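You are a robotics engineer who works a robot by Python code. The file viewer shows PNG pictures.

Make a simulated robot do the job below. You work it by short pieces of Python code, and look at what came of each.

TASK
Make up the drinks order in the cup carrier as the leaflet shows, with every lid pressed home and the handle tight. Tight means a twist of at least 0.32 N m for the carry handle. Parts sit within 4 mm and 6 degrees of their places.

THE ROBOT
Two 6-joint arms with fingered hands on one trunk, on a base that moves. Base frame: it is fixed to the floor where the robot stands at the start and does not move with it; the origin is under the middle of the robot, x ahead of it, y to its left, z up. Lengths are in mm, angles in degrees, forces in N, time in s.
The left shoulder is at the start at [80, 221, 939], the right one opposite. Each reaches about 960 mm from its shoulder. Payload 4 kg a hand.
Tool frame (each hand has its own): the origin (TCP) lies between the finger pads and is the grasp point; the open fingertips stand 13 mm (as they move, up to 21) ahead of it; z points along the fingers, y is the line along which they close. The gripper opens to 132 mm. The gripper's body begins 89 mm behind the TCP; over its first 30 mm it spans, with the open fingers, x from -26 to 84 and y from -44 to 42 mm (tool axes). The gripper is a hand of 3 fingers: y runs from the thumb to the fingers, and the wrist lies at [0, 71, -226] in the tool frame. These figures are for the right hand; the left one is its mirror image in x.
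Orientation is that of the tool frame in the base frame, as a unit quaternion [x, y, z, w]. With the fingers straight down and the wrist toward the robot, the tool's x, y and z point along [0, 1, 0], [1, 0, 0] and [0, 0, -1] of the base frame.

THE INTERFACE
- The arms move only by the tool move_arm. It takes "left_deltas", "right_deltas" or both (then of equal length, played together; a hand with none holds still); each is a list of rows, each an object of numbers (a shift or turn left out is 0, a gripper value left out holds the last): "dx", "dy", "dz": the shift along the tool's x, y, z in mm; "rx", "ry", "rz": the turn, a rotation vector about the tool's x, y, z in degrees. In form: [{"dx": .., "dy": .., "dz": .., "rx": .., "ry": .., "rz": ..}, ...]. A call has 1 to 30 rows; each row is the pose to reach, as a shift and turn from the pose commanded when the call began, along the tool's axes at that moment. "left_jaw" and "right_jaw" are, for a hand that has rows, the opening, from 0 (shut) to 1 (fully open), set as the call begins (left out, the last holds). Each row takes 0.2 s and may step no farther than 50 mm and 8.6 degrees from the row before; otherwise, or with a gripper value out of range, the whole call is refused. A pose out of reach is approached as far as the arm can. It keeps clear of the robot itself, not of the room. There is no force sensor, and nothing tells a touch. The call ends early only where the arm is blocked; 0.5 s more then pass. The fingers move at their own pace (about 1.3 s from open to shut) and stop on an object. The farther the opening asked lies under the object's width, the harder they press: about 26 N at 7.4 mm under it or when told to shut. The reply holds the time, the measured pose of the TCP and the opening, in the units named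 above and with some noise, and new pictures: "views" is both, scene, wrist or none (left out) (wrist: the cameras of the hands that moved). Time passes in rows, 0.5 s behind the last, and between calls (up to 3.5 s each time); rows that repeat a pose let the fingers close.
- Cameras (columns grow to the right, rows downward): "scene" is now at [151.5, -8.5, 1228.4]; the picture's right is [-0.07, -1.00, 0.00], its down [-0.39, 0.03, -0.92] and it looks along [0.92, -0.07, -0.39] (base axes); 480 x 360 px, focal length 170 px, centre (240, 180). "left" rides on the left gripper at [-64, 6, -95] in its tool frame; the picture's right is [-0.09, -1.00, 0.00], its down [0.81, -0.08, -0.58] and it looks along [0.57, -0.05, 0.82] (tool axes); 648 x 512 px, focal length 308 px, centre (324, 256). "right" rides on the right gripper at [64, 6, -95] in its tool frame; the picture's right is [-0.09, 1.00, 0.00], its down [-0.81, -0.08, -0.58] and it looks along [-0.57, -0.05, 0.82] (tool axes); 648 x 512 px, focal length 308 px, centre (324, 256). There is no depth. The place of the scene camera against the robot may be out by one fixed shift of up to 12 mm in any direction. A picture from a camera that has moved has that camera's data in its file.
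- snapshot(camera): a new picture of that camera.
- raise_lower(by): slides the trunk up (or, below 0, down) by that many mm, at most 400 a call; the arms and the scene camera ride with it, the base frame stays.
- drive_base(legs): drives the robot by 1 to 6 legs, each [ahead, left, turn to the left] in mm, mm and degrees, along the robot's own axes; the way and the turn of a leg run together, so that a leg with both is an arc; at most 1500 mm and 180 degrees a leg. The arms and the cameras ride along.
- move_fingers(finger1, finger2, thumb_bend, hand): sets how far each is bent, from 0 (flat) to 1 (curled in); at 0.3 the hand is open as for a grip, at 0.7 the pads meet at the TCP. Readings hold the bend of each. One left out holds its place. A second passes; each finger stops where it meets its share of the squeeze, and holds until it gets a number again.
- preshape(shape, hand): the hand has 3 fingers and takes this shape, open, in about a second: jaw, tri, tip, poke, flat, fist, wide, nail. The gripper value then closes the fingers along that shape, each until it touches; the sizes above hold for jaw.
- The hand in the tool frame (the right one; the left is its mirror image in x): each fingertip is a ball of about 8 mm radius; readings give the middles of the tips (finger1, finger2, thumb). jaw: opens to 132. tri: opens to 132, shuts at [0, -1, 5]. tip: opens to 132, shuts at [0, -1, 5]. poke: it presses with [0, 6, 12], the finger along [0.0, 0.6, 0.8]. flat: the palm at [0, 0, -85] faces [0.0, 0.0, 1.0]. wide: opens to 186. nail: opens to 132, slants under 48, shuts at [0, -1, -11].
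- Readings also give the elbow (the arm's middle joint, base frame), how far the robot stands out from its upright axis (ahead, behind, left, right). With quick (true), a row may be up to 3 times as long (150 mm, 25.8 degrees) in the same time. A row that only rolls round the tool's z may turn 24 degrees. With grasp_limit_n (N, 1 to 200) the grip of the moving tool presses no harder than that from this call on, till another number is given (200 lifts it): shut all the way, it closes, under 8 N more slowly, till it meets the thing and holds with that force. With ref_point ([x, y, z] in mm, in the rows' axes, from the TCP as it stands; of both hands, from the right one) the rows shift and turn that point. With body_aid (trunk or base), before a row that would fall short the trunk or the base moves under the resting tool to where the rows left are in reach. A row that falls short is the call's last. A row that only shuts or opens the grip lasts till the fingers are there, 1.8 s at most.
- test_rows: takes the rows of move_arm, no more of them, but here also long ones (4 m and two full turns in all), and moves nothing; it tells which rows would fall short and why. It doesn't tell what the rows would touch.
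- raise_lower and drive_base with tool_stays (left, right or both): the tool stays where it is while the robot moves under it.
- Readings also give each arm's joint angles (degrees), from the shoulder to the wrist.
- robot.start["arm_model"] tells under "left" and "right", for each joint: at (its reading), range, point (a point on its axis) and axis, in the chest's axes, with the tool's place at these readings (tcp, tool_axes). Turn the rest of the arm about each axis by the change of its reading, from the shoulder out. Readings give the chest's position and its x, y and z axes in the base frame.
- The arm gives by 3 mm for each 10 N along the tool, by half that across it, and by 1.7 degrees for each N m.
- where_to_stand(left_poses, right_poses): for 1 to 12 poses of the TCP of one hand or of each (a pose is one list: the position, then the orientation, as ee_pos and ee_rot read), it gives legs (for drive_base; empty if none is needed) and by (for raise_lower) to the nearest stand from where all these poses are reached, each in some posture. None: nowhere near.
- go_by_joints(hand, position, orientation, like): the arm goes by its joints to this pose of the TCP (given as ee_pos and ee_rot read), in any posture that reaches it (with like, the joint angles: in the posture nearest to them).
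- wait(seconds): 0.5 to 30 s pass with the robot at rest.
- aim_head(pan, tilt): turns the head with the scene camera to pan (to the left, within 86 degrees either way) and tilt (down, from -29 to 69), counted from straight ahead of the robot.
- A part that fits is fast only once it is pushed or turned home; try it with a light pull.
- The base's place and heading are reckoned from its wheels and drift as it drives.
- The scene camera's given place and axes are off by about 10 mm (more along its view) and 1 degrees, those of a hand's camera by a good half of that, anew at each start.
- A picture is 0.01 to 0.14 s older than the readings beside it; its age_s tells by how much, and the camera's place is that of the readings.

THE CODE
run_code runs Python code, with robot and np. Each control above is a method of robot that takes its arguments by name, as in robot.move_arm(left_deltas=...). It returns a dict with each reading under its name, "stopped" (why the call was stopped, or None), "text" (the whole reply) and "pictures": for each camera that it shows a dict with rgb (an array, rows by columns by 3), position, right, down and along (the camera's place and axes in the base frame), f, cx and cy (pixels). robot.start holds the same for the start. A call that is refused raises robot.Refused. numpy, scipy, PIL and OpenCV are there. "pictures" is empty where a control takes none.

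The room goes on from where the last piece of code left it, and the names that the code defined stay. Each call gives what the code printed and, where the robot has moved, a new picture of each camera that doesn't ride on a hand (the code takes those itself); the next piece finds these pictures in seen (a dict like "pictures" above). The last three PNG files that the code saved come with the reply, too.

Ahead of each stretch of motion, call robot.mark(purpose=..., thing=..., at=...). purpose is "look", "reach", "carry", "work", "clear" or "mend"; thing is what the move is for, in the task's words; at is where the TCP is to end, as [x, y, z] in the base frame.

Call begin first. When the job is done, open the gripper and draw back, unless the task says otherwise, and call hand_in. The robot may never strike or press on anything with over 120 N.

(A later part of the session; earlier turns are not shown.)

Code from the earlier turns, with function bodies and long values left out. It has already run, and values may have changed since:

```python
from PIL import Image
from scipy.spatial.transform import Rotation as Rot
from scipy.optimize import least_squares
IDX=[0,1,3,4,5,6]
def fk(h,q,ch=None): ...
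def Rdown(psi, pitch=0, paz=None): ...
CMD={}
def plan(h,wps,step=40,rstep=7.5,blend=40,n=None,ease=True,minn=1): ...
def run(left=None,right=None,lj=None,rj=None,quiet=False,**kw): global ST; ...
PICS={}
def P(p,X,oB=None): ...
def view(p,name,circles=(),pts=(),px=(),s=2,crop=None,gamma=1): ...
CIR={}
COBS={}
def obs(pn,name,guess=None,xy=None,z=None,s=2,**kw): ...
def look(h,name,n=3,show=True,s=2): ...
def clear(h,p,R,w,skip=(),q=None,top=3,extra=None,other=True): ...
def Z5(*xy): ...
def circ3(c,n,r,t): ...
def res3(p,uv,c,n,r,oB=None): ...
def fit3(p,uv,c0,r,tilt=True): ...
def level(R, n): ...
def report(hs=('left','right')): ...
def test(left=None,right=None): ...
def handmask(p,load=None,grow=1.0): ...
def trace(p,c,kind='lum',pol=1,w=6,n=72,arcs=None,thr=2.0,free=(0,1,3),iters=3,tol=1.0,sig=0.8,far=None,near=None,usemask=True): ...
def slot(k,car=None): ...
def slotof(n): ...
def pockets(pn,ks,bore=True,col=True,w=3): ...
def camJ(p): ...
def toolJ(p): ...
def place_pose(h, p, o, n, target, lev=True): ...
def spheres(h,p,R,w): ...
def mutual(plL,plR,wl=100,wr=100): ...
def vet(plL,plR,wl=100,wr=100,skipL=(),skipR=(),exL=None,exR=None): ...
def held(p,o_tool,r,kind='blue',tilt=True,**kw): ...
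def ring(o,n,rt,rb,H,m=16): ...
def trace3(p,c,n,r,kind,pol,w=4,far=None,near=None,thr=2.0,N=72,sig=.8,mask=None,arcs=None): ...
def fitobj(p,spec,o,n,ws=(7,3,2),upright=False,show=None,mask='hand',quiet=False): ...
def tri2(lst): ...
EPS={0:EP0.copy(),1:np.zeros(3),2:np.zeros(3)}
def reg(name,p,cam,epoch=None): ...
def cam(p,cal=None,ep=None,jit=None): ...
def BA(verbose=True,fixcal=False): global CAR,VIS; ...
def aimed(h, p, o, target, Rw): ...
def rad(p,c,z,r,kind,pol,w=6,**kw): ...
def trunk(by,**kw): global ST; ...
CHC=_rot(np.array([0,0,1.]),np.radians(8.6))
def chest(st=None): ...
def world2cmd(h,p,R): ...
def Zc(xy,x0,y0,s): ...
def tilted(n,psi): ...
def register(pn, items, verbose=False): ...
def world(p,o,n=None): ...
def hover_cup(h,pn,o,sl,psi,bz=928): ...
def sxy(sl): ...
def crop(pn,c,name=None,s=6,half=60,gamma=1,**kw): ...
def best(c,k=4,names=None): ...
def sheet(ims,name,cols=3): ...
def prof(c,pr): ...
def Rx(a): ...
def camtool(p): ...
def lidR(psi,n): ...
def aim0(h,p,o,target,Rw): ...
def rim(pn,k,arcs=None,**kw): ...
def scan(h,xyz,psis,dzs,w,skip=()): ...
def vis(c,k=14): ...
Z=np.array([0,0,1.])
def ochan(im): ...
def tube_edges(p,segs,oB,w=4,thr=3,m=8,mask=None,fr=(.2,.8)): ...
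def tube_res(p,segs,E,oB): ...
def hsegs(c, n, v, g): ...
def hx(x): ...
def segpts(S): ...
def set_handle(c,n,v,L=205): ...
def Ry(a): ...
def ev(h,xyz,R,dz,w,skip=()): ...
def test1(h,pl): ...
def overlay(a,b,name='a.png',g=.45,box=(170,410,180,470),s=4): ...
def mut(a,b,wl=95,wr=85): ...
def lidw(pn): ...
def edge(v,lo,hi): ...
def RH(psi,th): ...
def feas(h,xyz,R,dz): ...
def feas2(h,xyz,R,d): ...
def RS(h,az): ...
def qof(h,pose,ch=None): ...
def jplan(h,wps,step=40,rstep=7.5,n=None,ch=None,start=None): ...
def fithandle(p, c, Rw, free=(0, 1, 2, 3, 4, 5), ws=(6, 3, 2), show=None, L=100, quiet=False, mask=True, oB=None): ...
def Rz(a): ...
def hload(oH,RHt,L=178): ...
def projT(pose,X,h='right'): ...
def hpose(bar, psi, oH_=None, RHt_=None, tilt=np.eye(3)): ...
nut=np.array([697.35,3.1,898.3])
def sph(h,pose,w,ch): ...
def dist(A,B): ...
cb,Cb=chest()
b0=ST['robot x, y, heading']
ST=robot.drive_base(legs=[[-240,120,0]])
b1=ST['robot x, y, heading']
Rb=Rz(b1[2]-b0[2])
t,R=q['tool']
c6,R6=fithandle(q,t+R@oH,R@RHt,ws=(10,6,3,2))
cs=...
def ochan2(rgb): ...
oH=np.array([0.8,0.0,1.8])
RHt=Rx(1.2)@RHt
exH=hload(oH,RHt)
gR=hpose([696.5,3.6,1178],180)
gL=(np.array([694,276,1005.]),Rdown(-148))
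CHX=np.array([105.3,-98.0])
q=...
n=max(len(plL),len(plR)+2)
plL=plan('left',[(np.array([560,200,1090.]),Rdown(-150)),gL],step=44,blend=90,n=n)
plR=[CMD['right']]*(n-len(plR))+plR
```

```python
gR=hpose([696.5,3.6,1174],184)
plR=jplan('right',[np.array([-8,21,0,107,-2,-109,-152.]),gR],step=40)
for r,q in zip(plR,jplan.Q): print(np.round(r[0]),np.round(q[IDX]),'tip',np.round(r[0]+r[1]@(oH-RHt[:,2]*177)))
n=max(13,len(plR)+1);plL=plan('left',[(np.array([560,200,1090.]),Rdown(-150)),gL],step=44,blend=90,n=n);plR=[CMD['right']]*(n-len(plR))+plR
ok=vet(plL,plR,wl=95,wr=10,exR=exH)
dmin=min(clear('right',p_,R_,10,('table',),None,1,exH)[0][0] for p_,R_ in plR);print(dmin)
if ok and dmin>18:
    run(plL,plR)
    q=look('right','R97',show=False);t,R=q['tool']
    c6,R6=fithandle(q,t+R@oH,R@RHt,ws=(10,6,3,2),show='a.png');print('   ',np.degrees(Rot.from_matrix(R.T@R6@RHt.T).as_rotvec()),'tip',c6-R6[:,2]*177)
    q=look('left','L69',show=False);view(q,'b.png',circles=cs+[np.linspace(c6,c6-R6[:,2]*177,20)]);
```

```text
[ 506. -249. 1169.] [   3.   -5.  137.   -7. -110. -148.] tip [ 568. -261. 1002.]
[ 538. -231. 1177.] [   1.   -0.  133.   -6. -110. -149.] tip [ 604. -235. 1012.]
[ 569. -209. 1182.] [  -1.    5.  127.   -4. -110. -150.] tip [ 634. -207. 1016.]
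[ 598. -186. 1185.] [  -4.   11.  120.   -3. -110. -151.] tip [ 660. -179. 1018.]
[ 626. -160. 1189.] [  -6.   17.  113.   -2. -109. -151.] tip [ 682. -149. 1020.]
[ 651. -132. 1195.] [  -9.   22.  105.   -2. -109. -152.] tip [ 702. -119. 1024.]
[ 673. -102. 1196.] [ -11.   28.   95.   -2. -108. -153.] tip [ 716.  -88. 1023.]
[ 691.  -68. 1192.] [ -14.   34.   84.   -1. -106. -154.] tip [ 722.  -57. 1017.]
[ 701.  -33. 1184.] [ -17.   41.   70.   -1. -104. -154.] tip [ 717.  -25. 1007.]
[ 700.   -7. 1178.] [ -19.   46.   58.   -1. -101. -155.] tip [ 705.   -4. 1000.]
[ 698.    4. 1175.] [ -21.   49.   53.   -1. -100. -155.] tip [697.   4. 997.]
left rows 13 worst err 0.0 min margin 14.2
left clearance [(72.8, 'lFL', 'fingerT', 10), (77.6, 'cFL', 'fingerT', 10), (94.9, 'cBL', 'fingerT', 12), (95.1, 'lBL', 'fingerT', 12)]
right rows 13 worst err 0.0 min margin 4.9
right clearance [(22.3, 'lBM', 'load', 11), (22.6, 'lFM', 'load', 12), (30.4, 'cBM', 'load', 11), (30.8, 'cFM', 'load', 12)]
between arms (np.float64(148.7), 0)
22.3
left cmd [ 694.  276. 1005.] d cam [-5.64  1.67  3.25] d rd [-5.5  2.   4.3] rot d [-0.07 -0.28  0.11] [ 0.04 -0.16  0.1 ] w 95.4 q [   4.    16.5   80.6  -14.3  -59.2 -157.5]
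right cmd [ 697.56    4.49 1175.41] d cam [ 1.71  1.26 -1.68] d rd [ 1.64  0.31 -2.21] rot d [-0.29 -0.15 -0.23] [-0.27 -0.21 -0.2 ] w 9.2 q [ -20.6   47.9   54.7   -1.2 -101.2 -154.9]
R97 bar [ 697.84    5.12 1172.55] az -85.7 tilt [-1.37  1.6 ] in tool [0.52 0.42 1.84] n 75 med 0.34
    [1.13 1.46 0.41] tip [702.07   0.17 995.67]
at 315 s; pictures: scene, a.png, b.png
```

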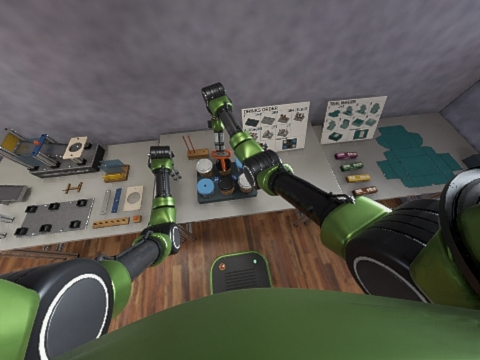

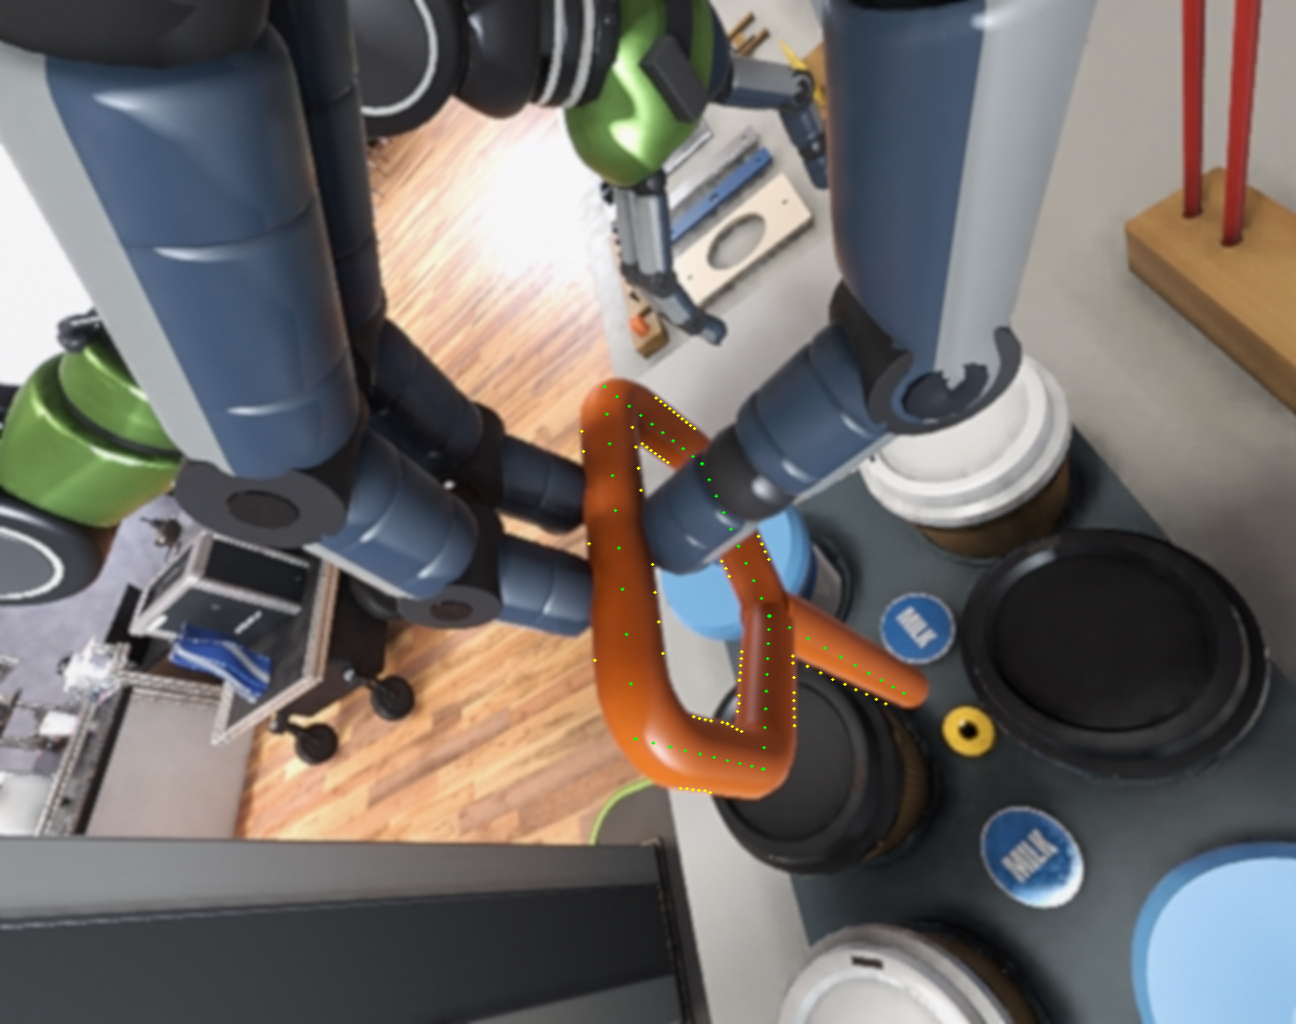

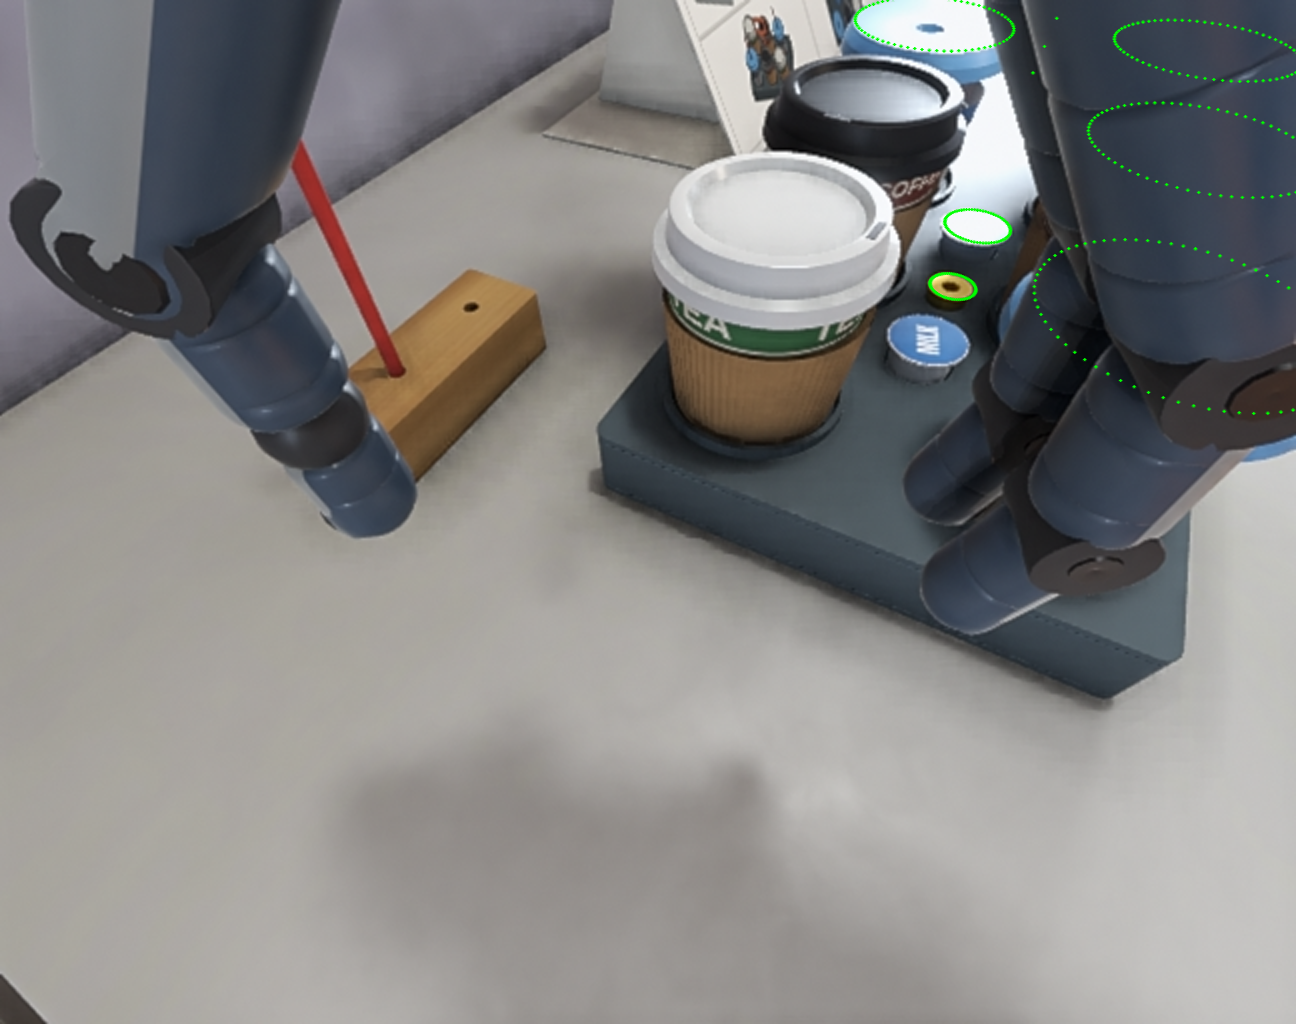

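```python
def ochan(im):
    im=im.astype(float);return (im[...,0]-im[...,2]*.7-im[...,1]*.3)/(im.sum(2)+120)*450
for pn in ('R95','R96','R97'):
    q=PICS[pn];t,R=q['tool']
    c6,R6=fithandle(q,t+R@oH,R@Rx(1.5 if pn!='R95' else -1)@RHt,ws=(8,8,5,3,2),show='a.png',L=104);print('   ',np.degrees(Rot.from_matrix(R.T@R6@RHt.T).as_rotvec()),'tip',c6-R6[:,2]*177)
obs('R97','nut',kind='blue',pol=-1,w=5,free=(0,1),thr=1.0)
for pn in ('R97','L69'):
    for k in ('creamRw','creamLw'):
        if (pn,k)!=('L69','creamRw'): obs(pn,k,kind='lin',pol=1,w=4,free=(0,1),thr=1.5,usemask=False)
obs('L69','nut',kind='lin',pol=1,w=4,free=(0,1),thr=1.0,usemask=False)
ims=[crop('R97',nut,None,s=5,half=75,px=[COBS[k] for k in COBS if k[0]=='R97']),crop('L69',nut,None,s=5,half=75,px=[COBS[k] for k in COBS if k[0]=='L69'])]
Image.fromarray(np.hstack(ims)).save('b.png')
```

```text
R95 bar [ 743.23 -342.63 1051.72] az -120.9 tilt [-18.18   4.32] in tool [0.83 0.05 2.11] n 91 med 0.20
    [-1.26 -0.01 -0.06] tip [ 799.38 -355.97  884.39]
R96 bar [ 488.76 -259.44 1161.5 ] az -120.5 tilt [-18.62   4.39] in tool [ 1.88  0.56 -2.02] n 67 med 0.22
    [-0.71 -0.18 -0.49] tip [ 546.28 -273.02  994.66]
R97 bar [ 697.51    4.83 1172.49] az -85.8 tilt [-1.56 -0.07] in tool [0.78 0.66 2.1 ] n 79 med 0.29
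    [ 1.44  0.05 -0.47] tip [702.33   5.04 995.56]
R97 nut [696.08   2.33 898.37  11.77] 35
R97 creamRw [705.63 -53.66 903.52  17.99] 28
R97 creamLw [688.58  56.48 903.51  18.05] 26
L69 creamLw [688.2   59.06 903.51  18.05] 32
L69 nut [698.21   3.88 898.37  11.77] 72
at 315 s; pictures: a.png, b.png
```

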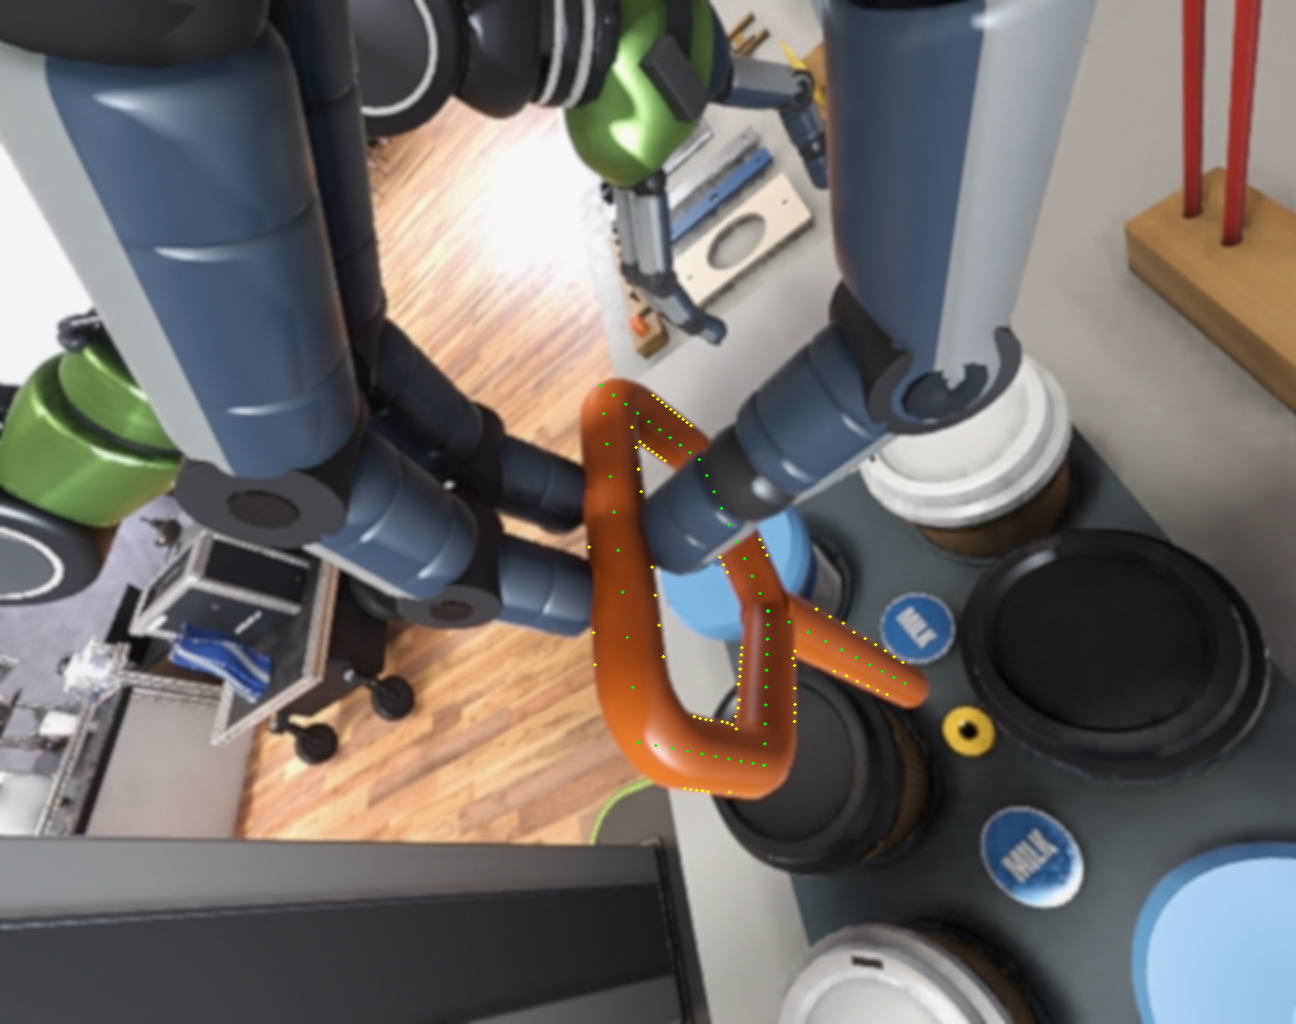

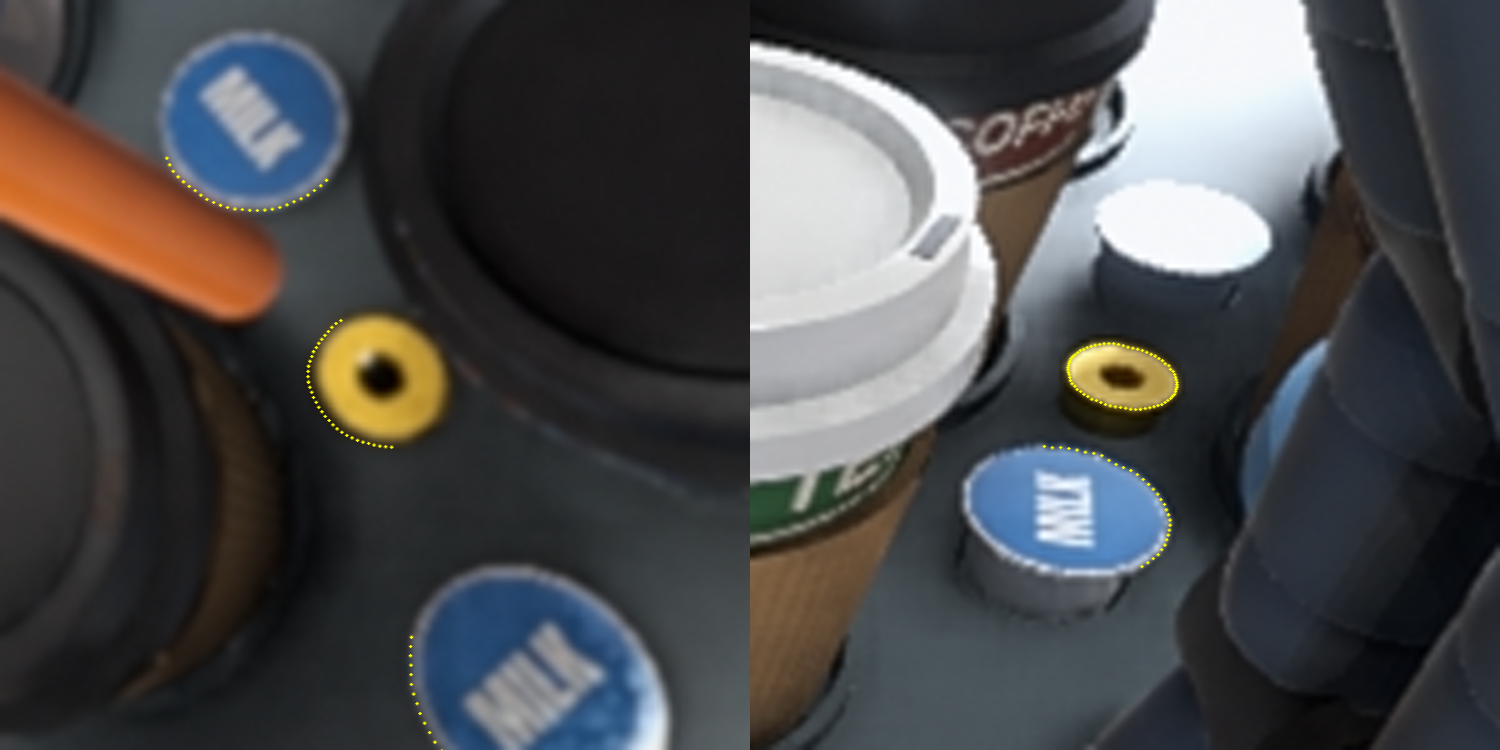

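```python
for k in [k for k in COBS if k[0] in('R97','L69')]: COBS.pop(k)
def nutin(pn,guess=None,arcs=None,w=4):
    c,uv=trace(PICS[pn],np.array(guess if guess is not None else [697.35,3.1,898.37,11.77]),kind='lin',pol=1,w=w,free=(0,1),thr=1.0,usemask=False,arcs=arcs);print(pn,'nut',c,len(uv));return c,uv
cn,uv=nutin('R97');nutin('L69')
q=PICS['R97'];t,R=q['tool'];oH=R.T@(c6-t);RHt=R.T@R6
def haim(q,bar,psi):
    t,R=q['tool'];cp,cR=CMD['right'];p_,Rw=hpose(bar,psi);return cp+(p_-t),Rw@R.T@cR
g=haim(q,[cn[0],cn[1],898.4+177+13],184);print(g[0])
g1=(g[0]+[0,0,72],g[1])
pl=plan('right',[g1,g],step=22,blend=6,minn=3);exH=hload(oH,RHt)
off=t-CMD['right'][0]
print(len(pl),[clear('right',p_+off,R_,10,('table','carrier'),None,1,exH)[0] for p_,R_ in pl],test1('right',pl))
run(None,pl)
q=look('right','R98',show=False);t,R=q['tool']
c6,R6=fithandle(q,t+R@oH,R@RHt,ws=(6,5,3,2),L=104);print('   ',np.degrees(Rot.from_matrix(R.T@R6@RHt.T).as_rotvec()),'tip',c6-R6[:,2]*177)
ql=look('left','L70',show=False)
cn,uv=nutin('R98');cnL,uvL=nutin('L70')
def tipc(c,Rr): 
    n_=Rr[:,2];a=np.linspace(0,6.28,20);return [circ3(c-n_*165,n_,6.7,a),circ3(c-n_*177,n_,3.,a[::2])]
ims=[crop('R98',nut+[0,0,8],None,s=12,half=30,px=[uv],circles=tipc(c6,R6)),crop('L70',nut+[0,0,12],None,s=12,half=30,px=[uvL],circles=tipc(c6,R6))]
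Image.fromarray(np.hstack(ims)).save('b.png')
```

```text
R97 nut [697.93   2.95 898.37  11.77] 72
L69 nut [698.21   3.88 898.37  11.77] 72
[ 698.01    2.61 1091.26]
6 [(18.2, 'lBM', 'load'), (14.2, 'lFM', 'load'), (11.3, 'lFM', 'load'), (11.4, 'lFM', 'load'), (11.3, 'lFM', 'load'), (11.2, 'lFM', 'load')] ok
right cmd [ 698.01    2.61 1091.26] d cam [ 0.26  0.68 -0.76] d rd [ 1.09  0.19 -3.06] rot d [-0.26  0.12 -0.04] [-0.22  0.02 -0.12] w 9.2 q [ -20.2   49.9   36.4   -0.5  -86.5 -155.1]
R98 bar [ 697.43    2.49 1090.46] az -84.5 tilt [-0.36  0.86] in tool [0.74 0.66 0.61] n 69 med 0.23
    [ 0.57  1.54 -0.38] tip [698.54  -0.17 913.49]
R98 nut [695.73   4.12 898.37  11.77] 46
L70 nut [698.31   3.73 898.37  11.77] 72
at 318 s; pictures: scene, b.png
```

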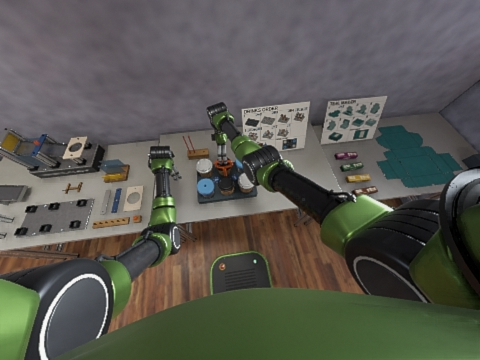

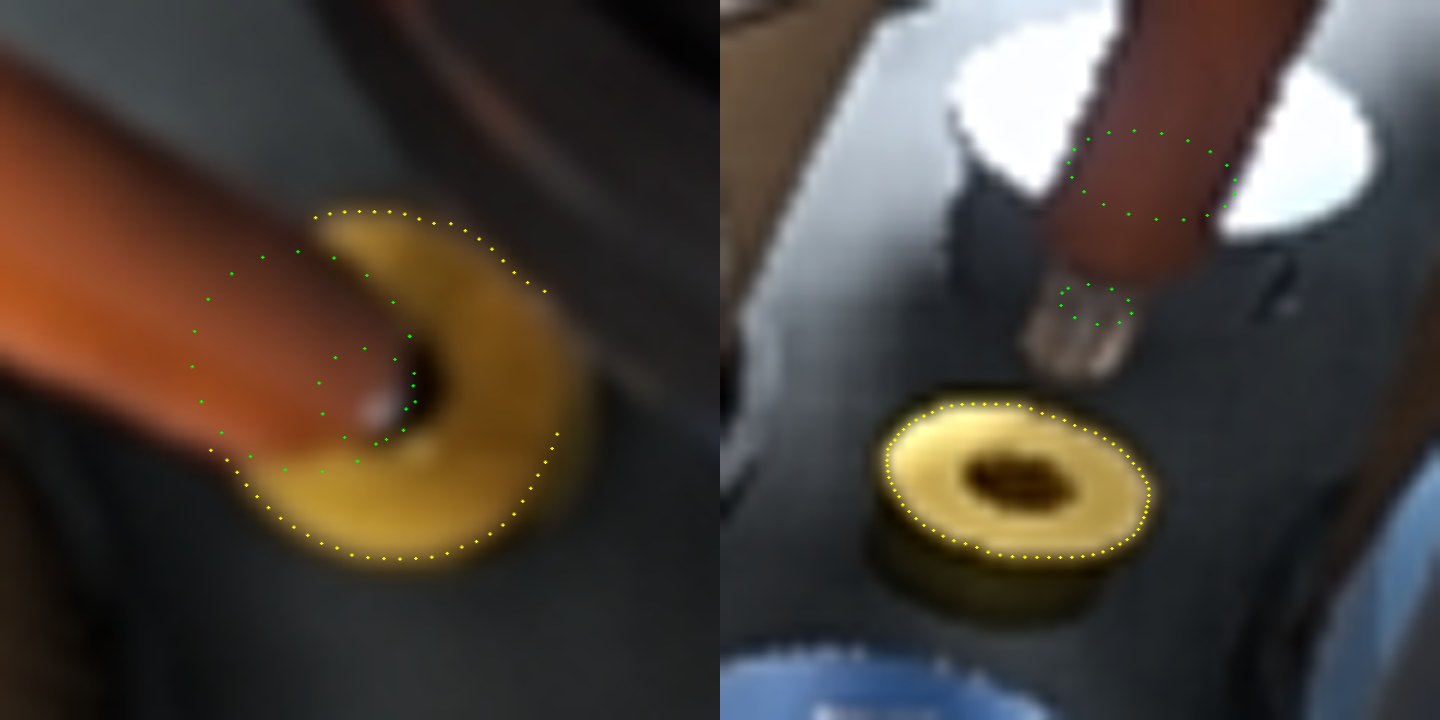

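```python
def stemmodel(pn,cn,hs,d=(0,0),Ls=11.5):
    p=PICS[pn];o=cam(p)[0];c=np.array([cn[0]+d[0],cn[1]+d[1],898.37+hs]);s=np.cross(c-o,Z);s/=np.linalg.norm(s);a=np.linspace(0,6.28,24)
    return [circ3(c,Z,6.7,a),circ3(c-Z*Ls,Z,3.9,a[::2])]+[np.linspace(c+k*6.7*s,c+k*6.7*s+Z*70,14) for k in (1,-1)]+[circ3(np.r_[cn[:2],898.37],Z,4.3,a[::2])]
cnR,uv=nutin('R98',guess=[696.5,3.5,898.37,11.77],w=3)
ims=[crop('R98',nut+[0,0,14],None,s=11,half=34,gamma=.6,circles=stemmodel('R98',cnR,23)),crop('L70',nut+[0,0,20],None,s=11,half=34,gamma=.6,circles=stemmodel('L70',cnL,23))]
Image.fromarray(np.hstack(ims)).save('b.png')
```

```text
R98 nut [695.73   4.12 898.37  11.77] 46
at 318 s; pictures: b.png
```

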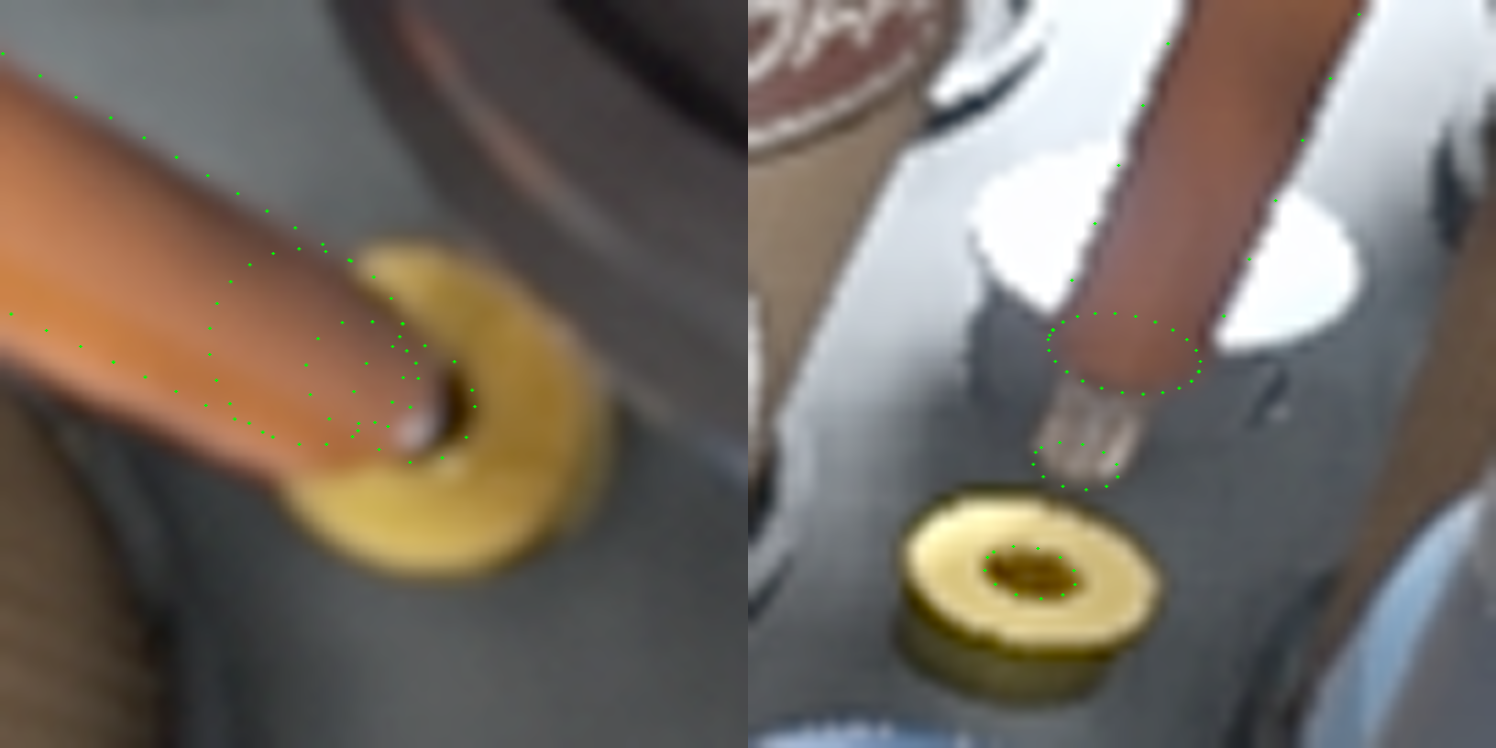

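```python
def solve2(pR,cR_,pL,cL_,x0,dR,dL):
    # dR,dL: seen minus model, in flipped pixels
    def pr(x): return np.r_[-P(PICS[pR],np.array([[cR_[0]+x[0],cR_[1]+x[1],898.37+x[2]]]))[0],-P(PICS[pL],np.array([[cL_[0]+x[0],cL_[1]+x[1],898.37+x[2]]]))[0]]
    tgt=pr(np.array(x0,float))+np.r_[dR,dL];s=least_squares(lambda x:pr(x)-tgt,x0);print(s.x,s.fun);return s.x
x=solve2('R98',cnR,'L70',cnL,[0,0,23],np.array([27,27])/11,np.array([7,-2])/11)
ims=[crop('R98',nut+[0,0,14],None,s=11,half=34,gamma=.6,circles=stemmodel('R98',cnR,x[2],x[:2])),crop('L70',nut+[0,0,20],None,s=11,half=34,gamma=.6,circles=stemmodel('L70',cnL,x[2],x[:2]))]
Image.fromarray(np.hstack(ims)).save('b.png')
q=PICS['R98'];t,R=q['tool']
sh=np.array([cnR[0]+x[0],cnR[1]+x[1],898.37+x[2]]);bar=t+R@np.array([0.75,0.66,2.0]);print(bar,sh,np.linalg.norm(bar-sh),np.degrees((bar-sh)[:2]/167))
```

```text
[ 0.58 -2.1  22.13] [-0.54  0.32 -0.77 -0.15]
[ 696.54    2.41 1089.4 ] [696.31   2.02 920.5 ] 168.90112805651611 [0.08 0.13]
at 318 s; pictures: b.png
```

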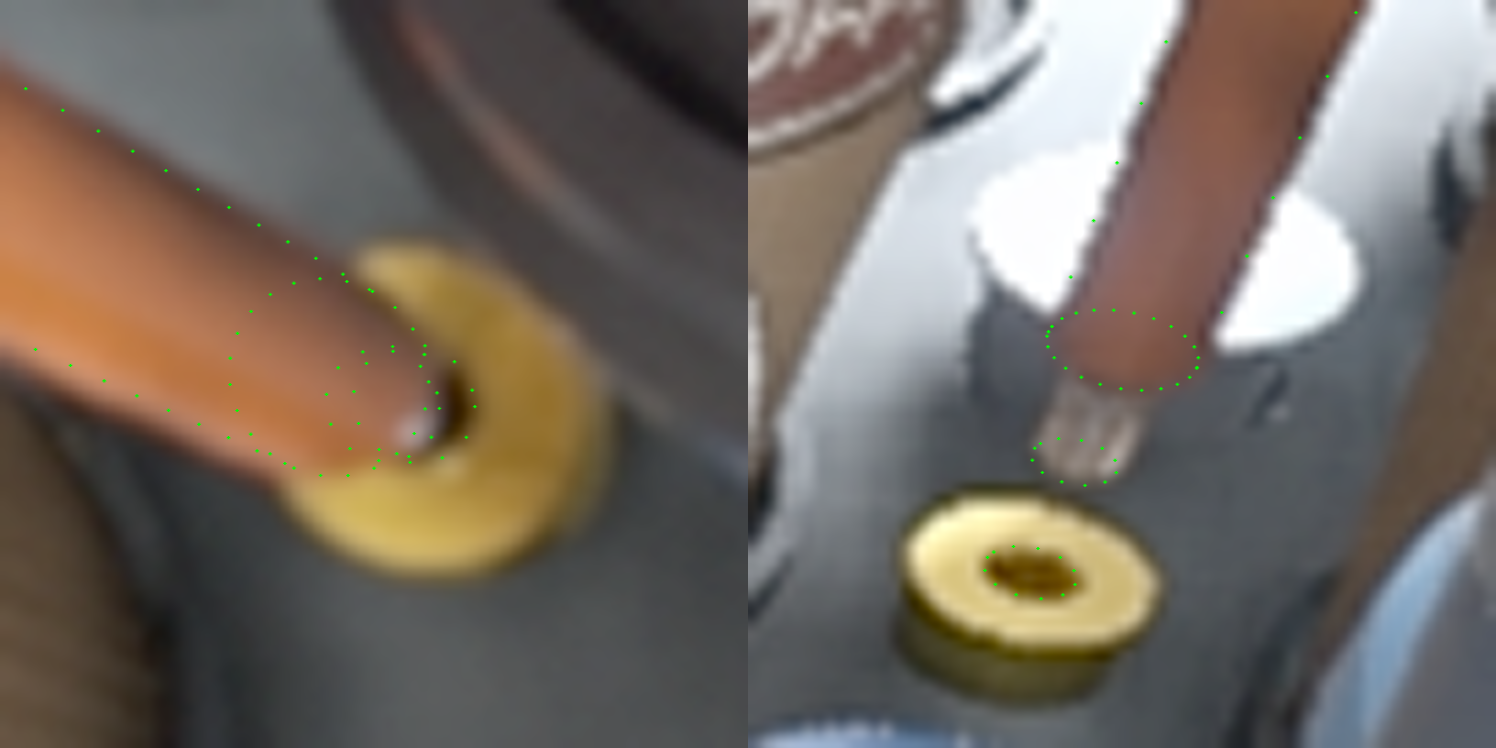

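```python
cp,cR=CMD['right']
run(None,[(cp+[0,1.5,-3.5],cR),(cp+[0,2.1,-7.5],cR)])
q=look('right','R99',show=False);ql=look('left','L71',show=False)
cnL,uvL=nutin('L71',arcs=[(-20,200)])
cnR,uv=nutin('R99',guess=[696.5,3.5,898.37,11.77],w=3)
x=np.array([0,0,14.7])
ims=[crop('R99',nut+[0,0,8],None,s=12,half=30,gamma=.6,circles=stemmodel('R99',cnR,x[2],x[:2]),px=[uv]),crop('L71',nut+[0,0,14],None,s=12,half=30,gamma=.6,circles=stemmodel('L71',cnL,x[2],x[:2]),px=[uvL])]
Image.fromarray(np.hstack(ims)).save('b.png')
```

```text
right cmd [ 698.01    4.71 1083.76] d cam [ 1.63  0.24 -2.02] d rd [ 1.49  0.09 -2.96] rot d [-0.38  0.09  0.04] [-0.22  0.02 -0.12] w 9.2 q [ -20.3   51.1   32.9   -0.5  -84.2 -155. ]
L71 nut [698.13   3.33 898.37  11.77] 45
R99 nut [697.     3.32 898.37  11.77] 48
at 319 s; pictures: scene, b.png
```

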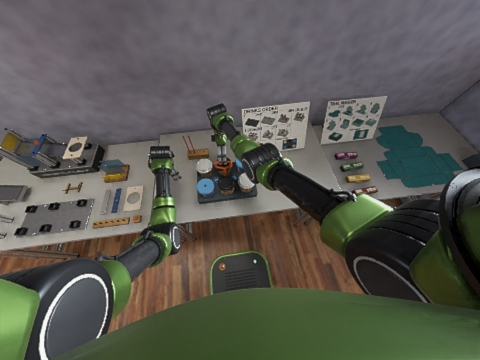

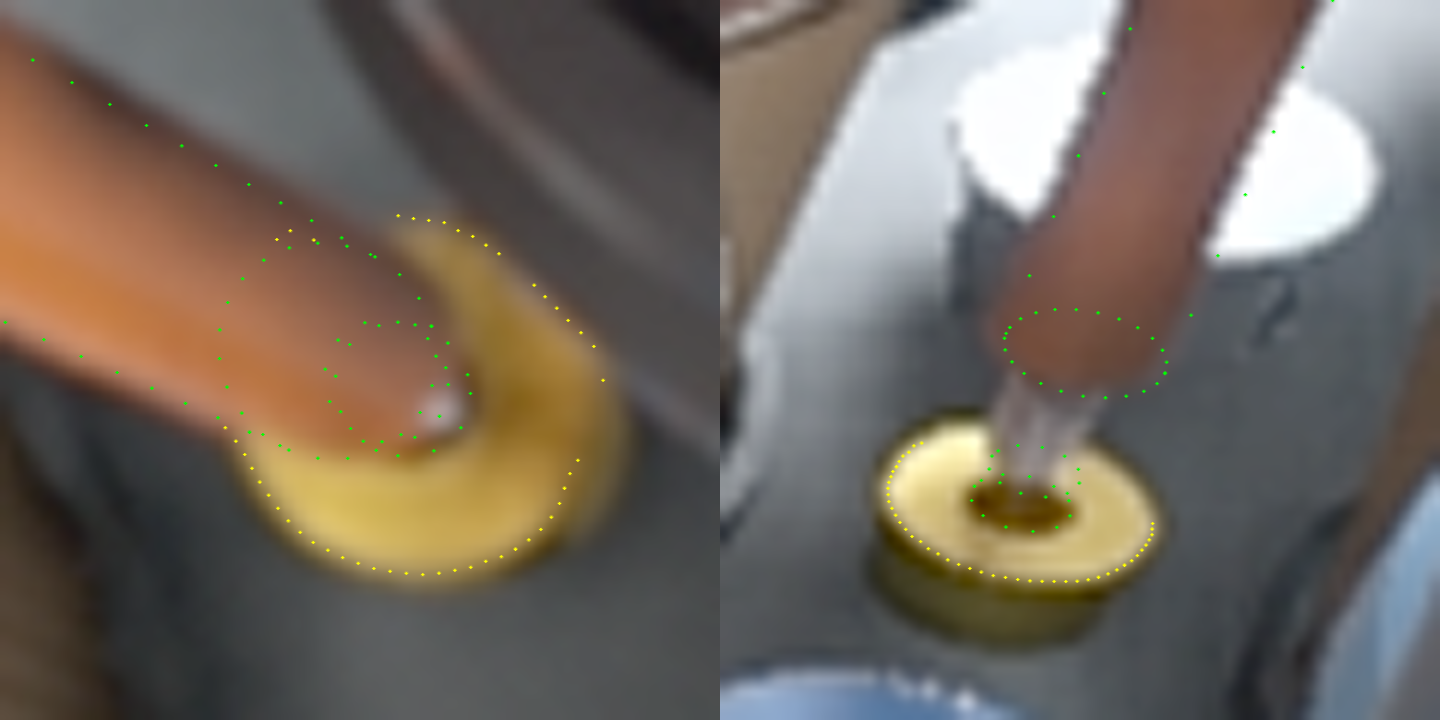

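```python
def nutY(pn,guess,arcs=None,thr=1.0):
    p=dict(PICS[pn]);a=p['rgb'].astype(float);y=np.clip((a[...,1]-a[...,2])/(a.sum(2)+60)*600,0,255);p['rgb']=np.dstack([y]*3).astype(np.uint8)
    c,uv=trace(p,np.array(guess,float),kind='lum',pol=1,w=4,free=(0,1,3),thr=thr,usemask=False,arcs=arcs,tol=.8);print(pn,c,len(uv));return c,uv
nutY('R97',[697.9,3,898,12.5])
cR8,_=nutY('R98',[696.5,3.5,898,12.8],arcs=[(170,410)])
cnR,uv=nutY('R99',[697.5,3.3,898,12.8],arcs=[(185,400)])
x=solve2('R99',cnR,'L71',cnL,[0,0,14.7],np.array([22,-3])/12-(-(P(PICS['R99'],np.array([[*cnR[:2],913]]))[0]-P(PICS['R99'],np.array([[697.0,3.32,913]]))[0])),np.array([-14,-10])/12)
ims=[crop('R99',nut+[0,0,8],None,s=12,half=30,gamma=.6,circles=stemmodel('R99',cnR,x[2],x[:2]),px=[uv]),crop('L71',nut+[0,0,14],None,s=12,half=30,gamma=.6,circles=stemmodel('L71',cnL,x[2],x[:2]),px=[uvL])]
Image.fromarray(np.hstack(ims)).save('b.png')
```

```text
R97 [697.89   2.93 898.    13.65] 72
R98 [696.12   3.55 898.    13.1 ] 38
R99 [697.06   3.09 898.    13.27] 30
[ 1.42  0.01 15.14] [-0.01  0.01 -0.01 -0.  ]
at 319 s; pictures: b.png
```

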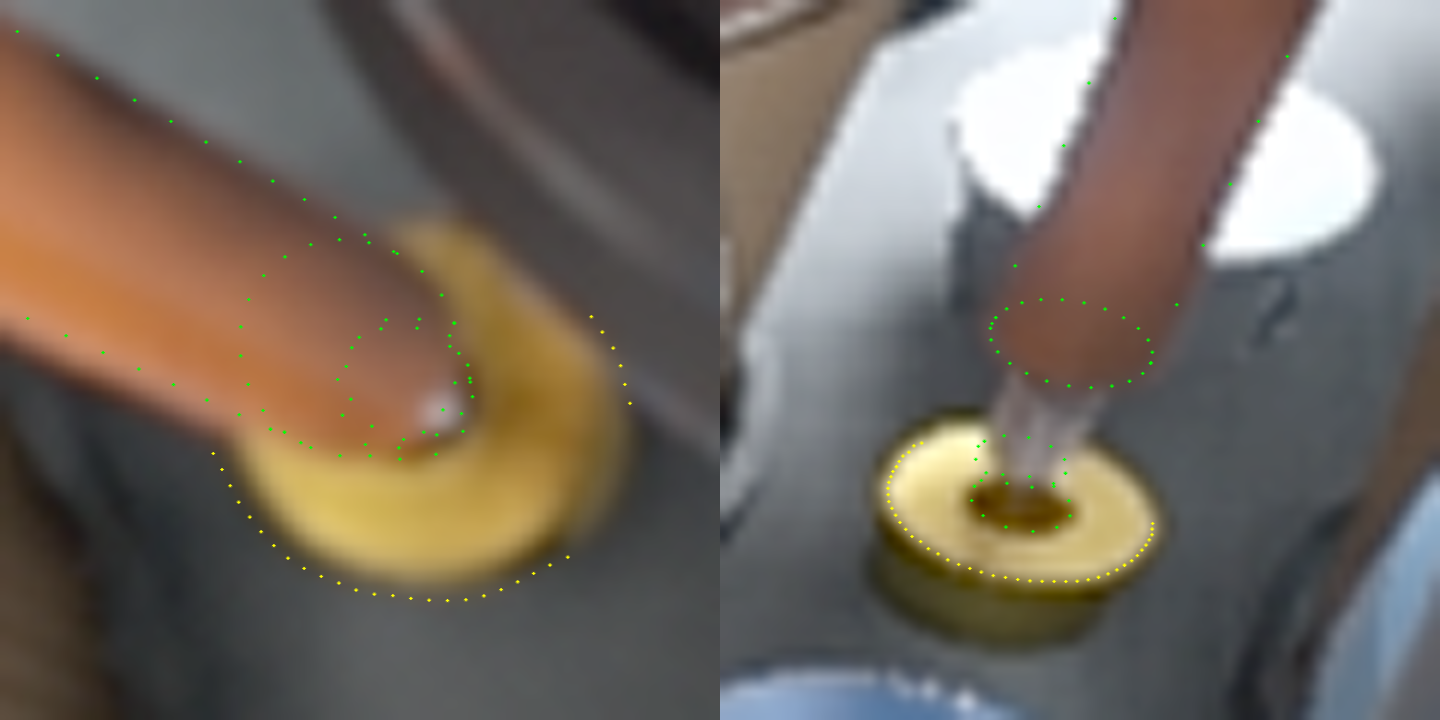

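```python
robot.mark(purpose='work',thing='carry handle into the nut',at=[698.0,4.0,1066.0])
cp,cR=CMD['right']
run(None,[(cp+[-1.0,-0.1,-1.5],cR),(cp+[-1.0,-0.1,-4],cR),(cp+[-1.0,-0.1,-6.5],cR)])
q=look('right','R100',show=False);ql=look('left','L72',show=False)
cnL,uvL=nutin('L72',arcs=[(10,170)])
cnR,uv=nutY('R100',[697.1,3.1,898,13.2],arcs=[(200,380)])
x=np.array([0,0,8.5])
ims=[crop('R100',nut+[0,0,8],None,s=12,half=30,gamma=.6,circles=stemmodel('R100',cnR,x[2],x[:2]),px=[uv]),crop('L72',nut+[0,0,14],None,s=12,half=30,gamma=.6,circles=stemmodel('L72',cnL,x[2],x[:2]),px=[uvL])]
Image.fromarray(np.hstack(ims)).save('b.png')
```

```text
right cmd [ 697.01    4.61 1077.26] d cam [ 0.96  1.16 -2.25] d rd [ 1.09 -0.51 -2.86] rot d [-0.35  0.13 -0.04] [-0.43  0.12  0.04] w 9.2 q [ -20.4   51.5   31.1   -0.5  -82.8 -154.9]
L72 nut [698.05   3.39 898.37  11.77] 33
R100 [696.5    3.01 898.    12.78] 27
at 320 s; pictures: scene, b.png
```

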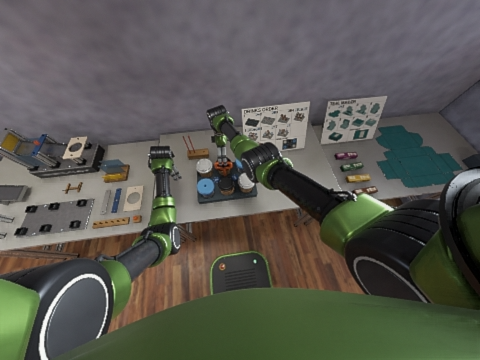

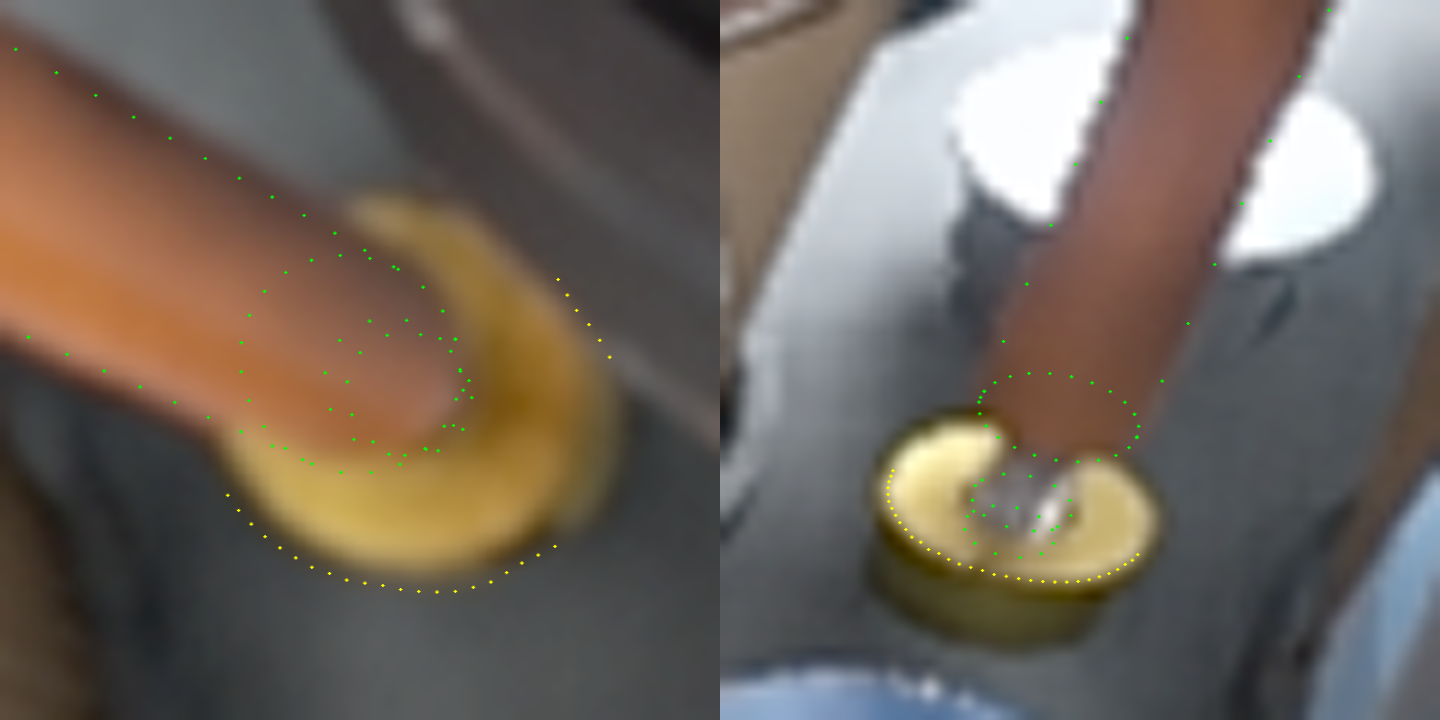

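```python
cp,cR=CMD['right']
run(None,[(cp+[0,0,-2.5],cR),(cp+[0,0,-5],cR)])
q=look('right','R101',show=False);ql=look('left','L73',show=False);t,R=q['tool']
c6,R6=fithandle(q,t+R@oH,R@RHt,ws=(5,3,2),L=104);print('   ',np.degrees(Rot.from_matrix(R.T@R6@RHt.T).as_rotvec()))
cnL,uvL=nutin('L73',arcs=[(10,170)])
ims=[crop(k,nut+[0,0,10],None,s=14,half=24,gamma=.6) for k in ('L72','L73')]
Image.fromarray(np.hstack(ims)).save('a.png')
ims=[crop('R101',nut+[0,0,8],None,s=12,half=30,gamma=.6),crop('L73',nut+[0,0,14],None,s=12,half=30,gamma=.6,circles=stemmodel('L73',cnL,3.5))]
Image.fromarray(np.hstack(ims)).save('b.png')
```

```text
right cmd [ 697.01    4.61 1072.26] d cam [ 2.68 -0.93 -2.89] d rd [ 2.49 -0.71 -3.36] rot d [-0.32  0.16 -0.1 ] [-0.35  0.2   0.01] w 9.3 q [ -20.3   52.1   28.9   -0.5  -81.2 -155. ]
R101 bar [ 698.39    3.27 1068.75] az -85.2 tilt [0.58 0.17] in tool [0.31 0.61 1.33] n 68 med 0.29
    [-0.28  0.5  -0.43]
L73 nut [697.62   2.49 898.37  11.77] 33
at 320 s; pictures: scene, a.png, b.png
```

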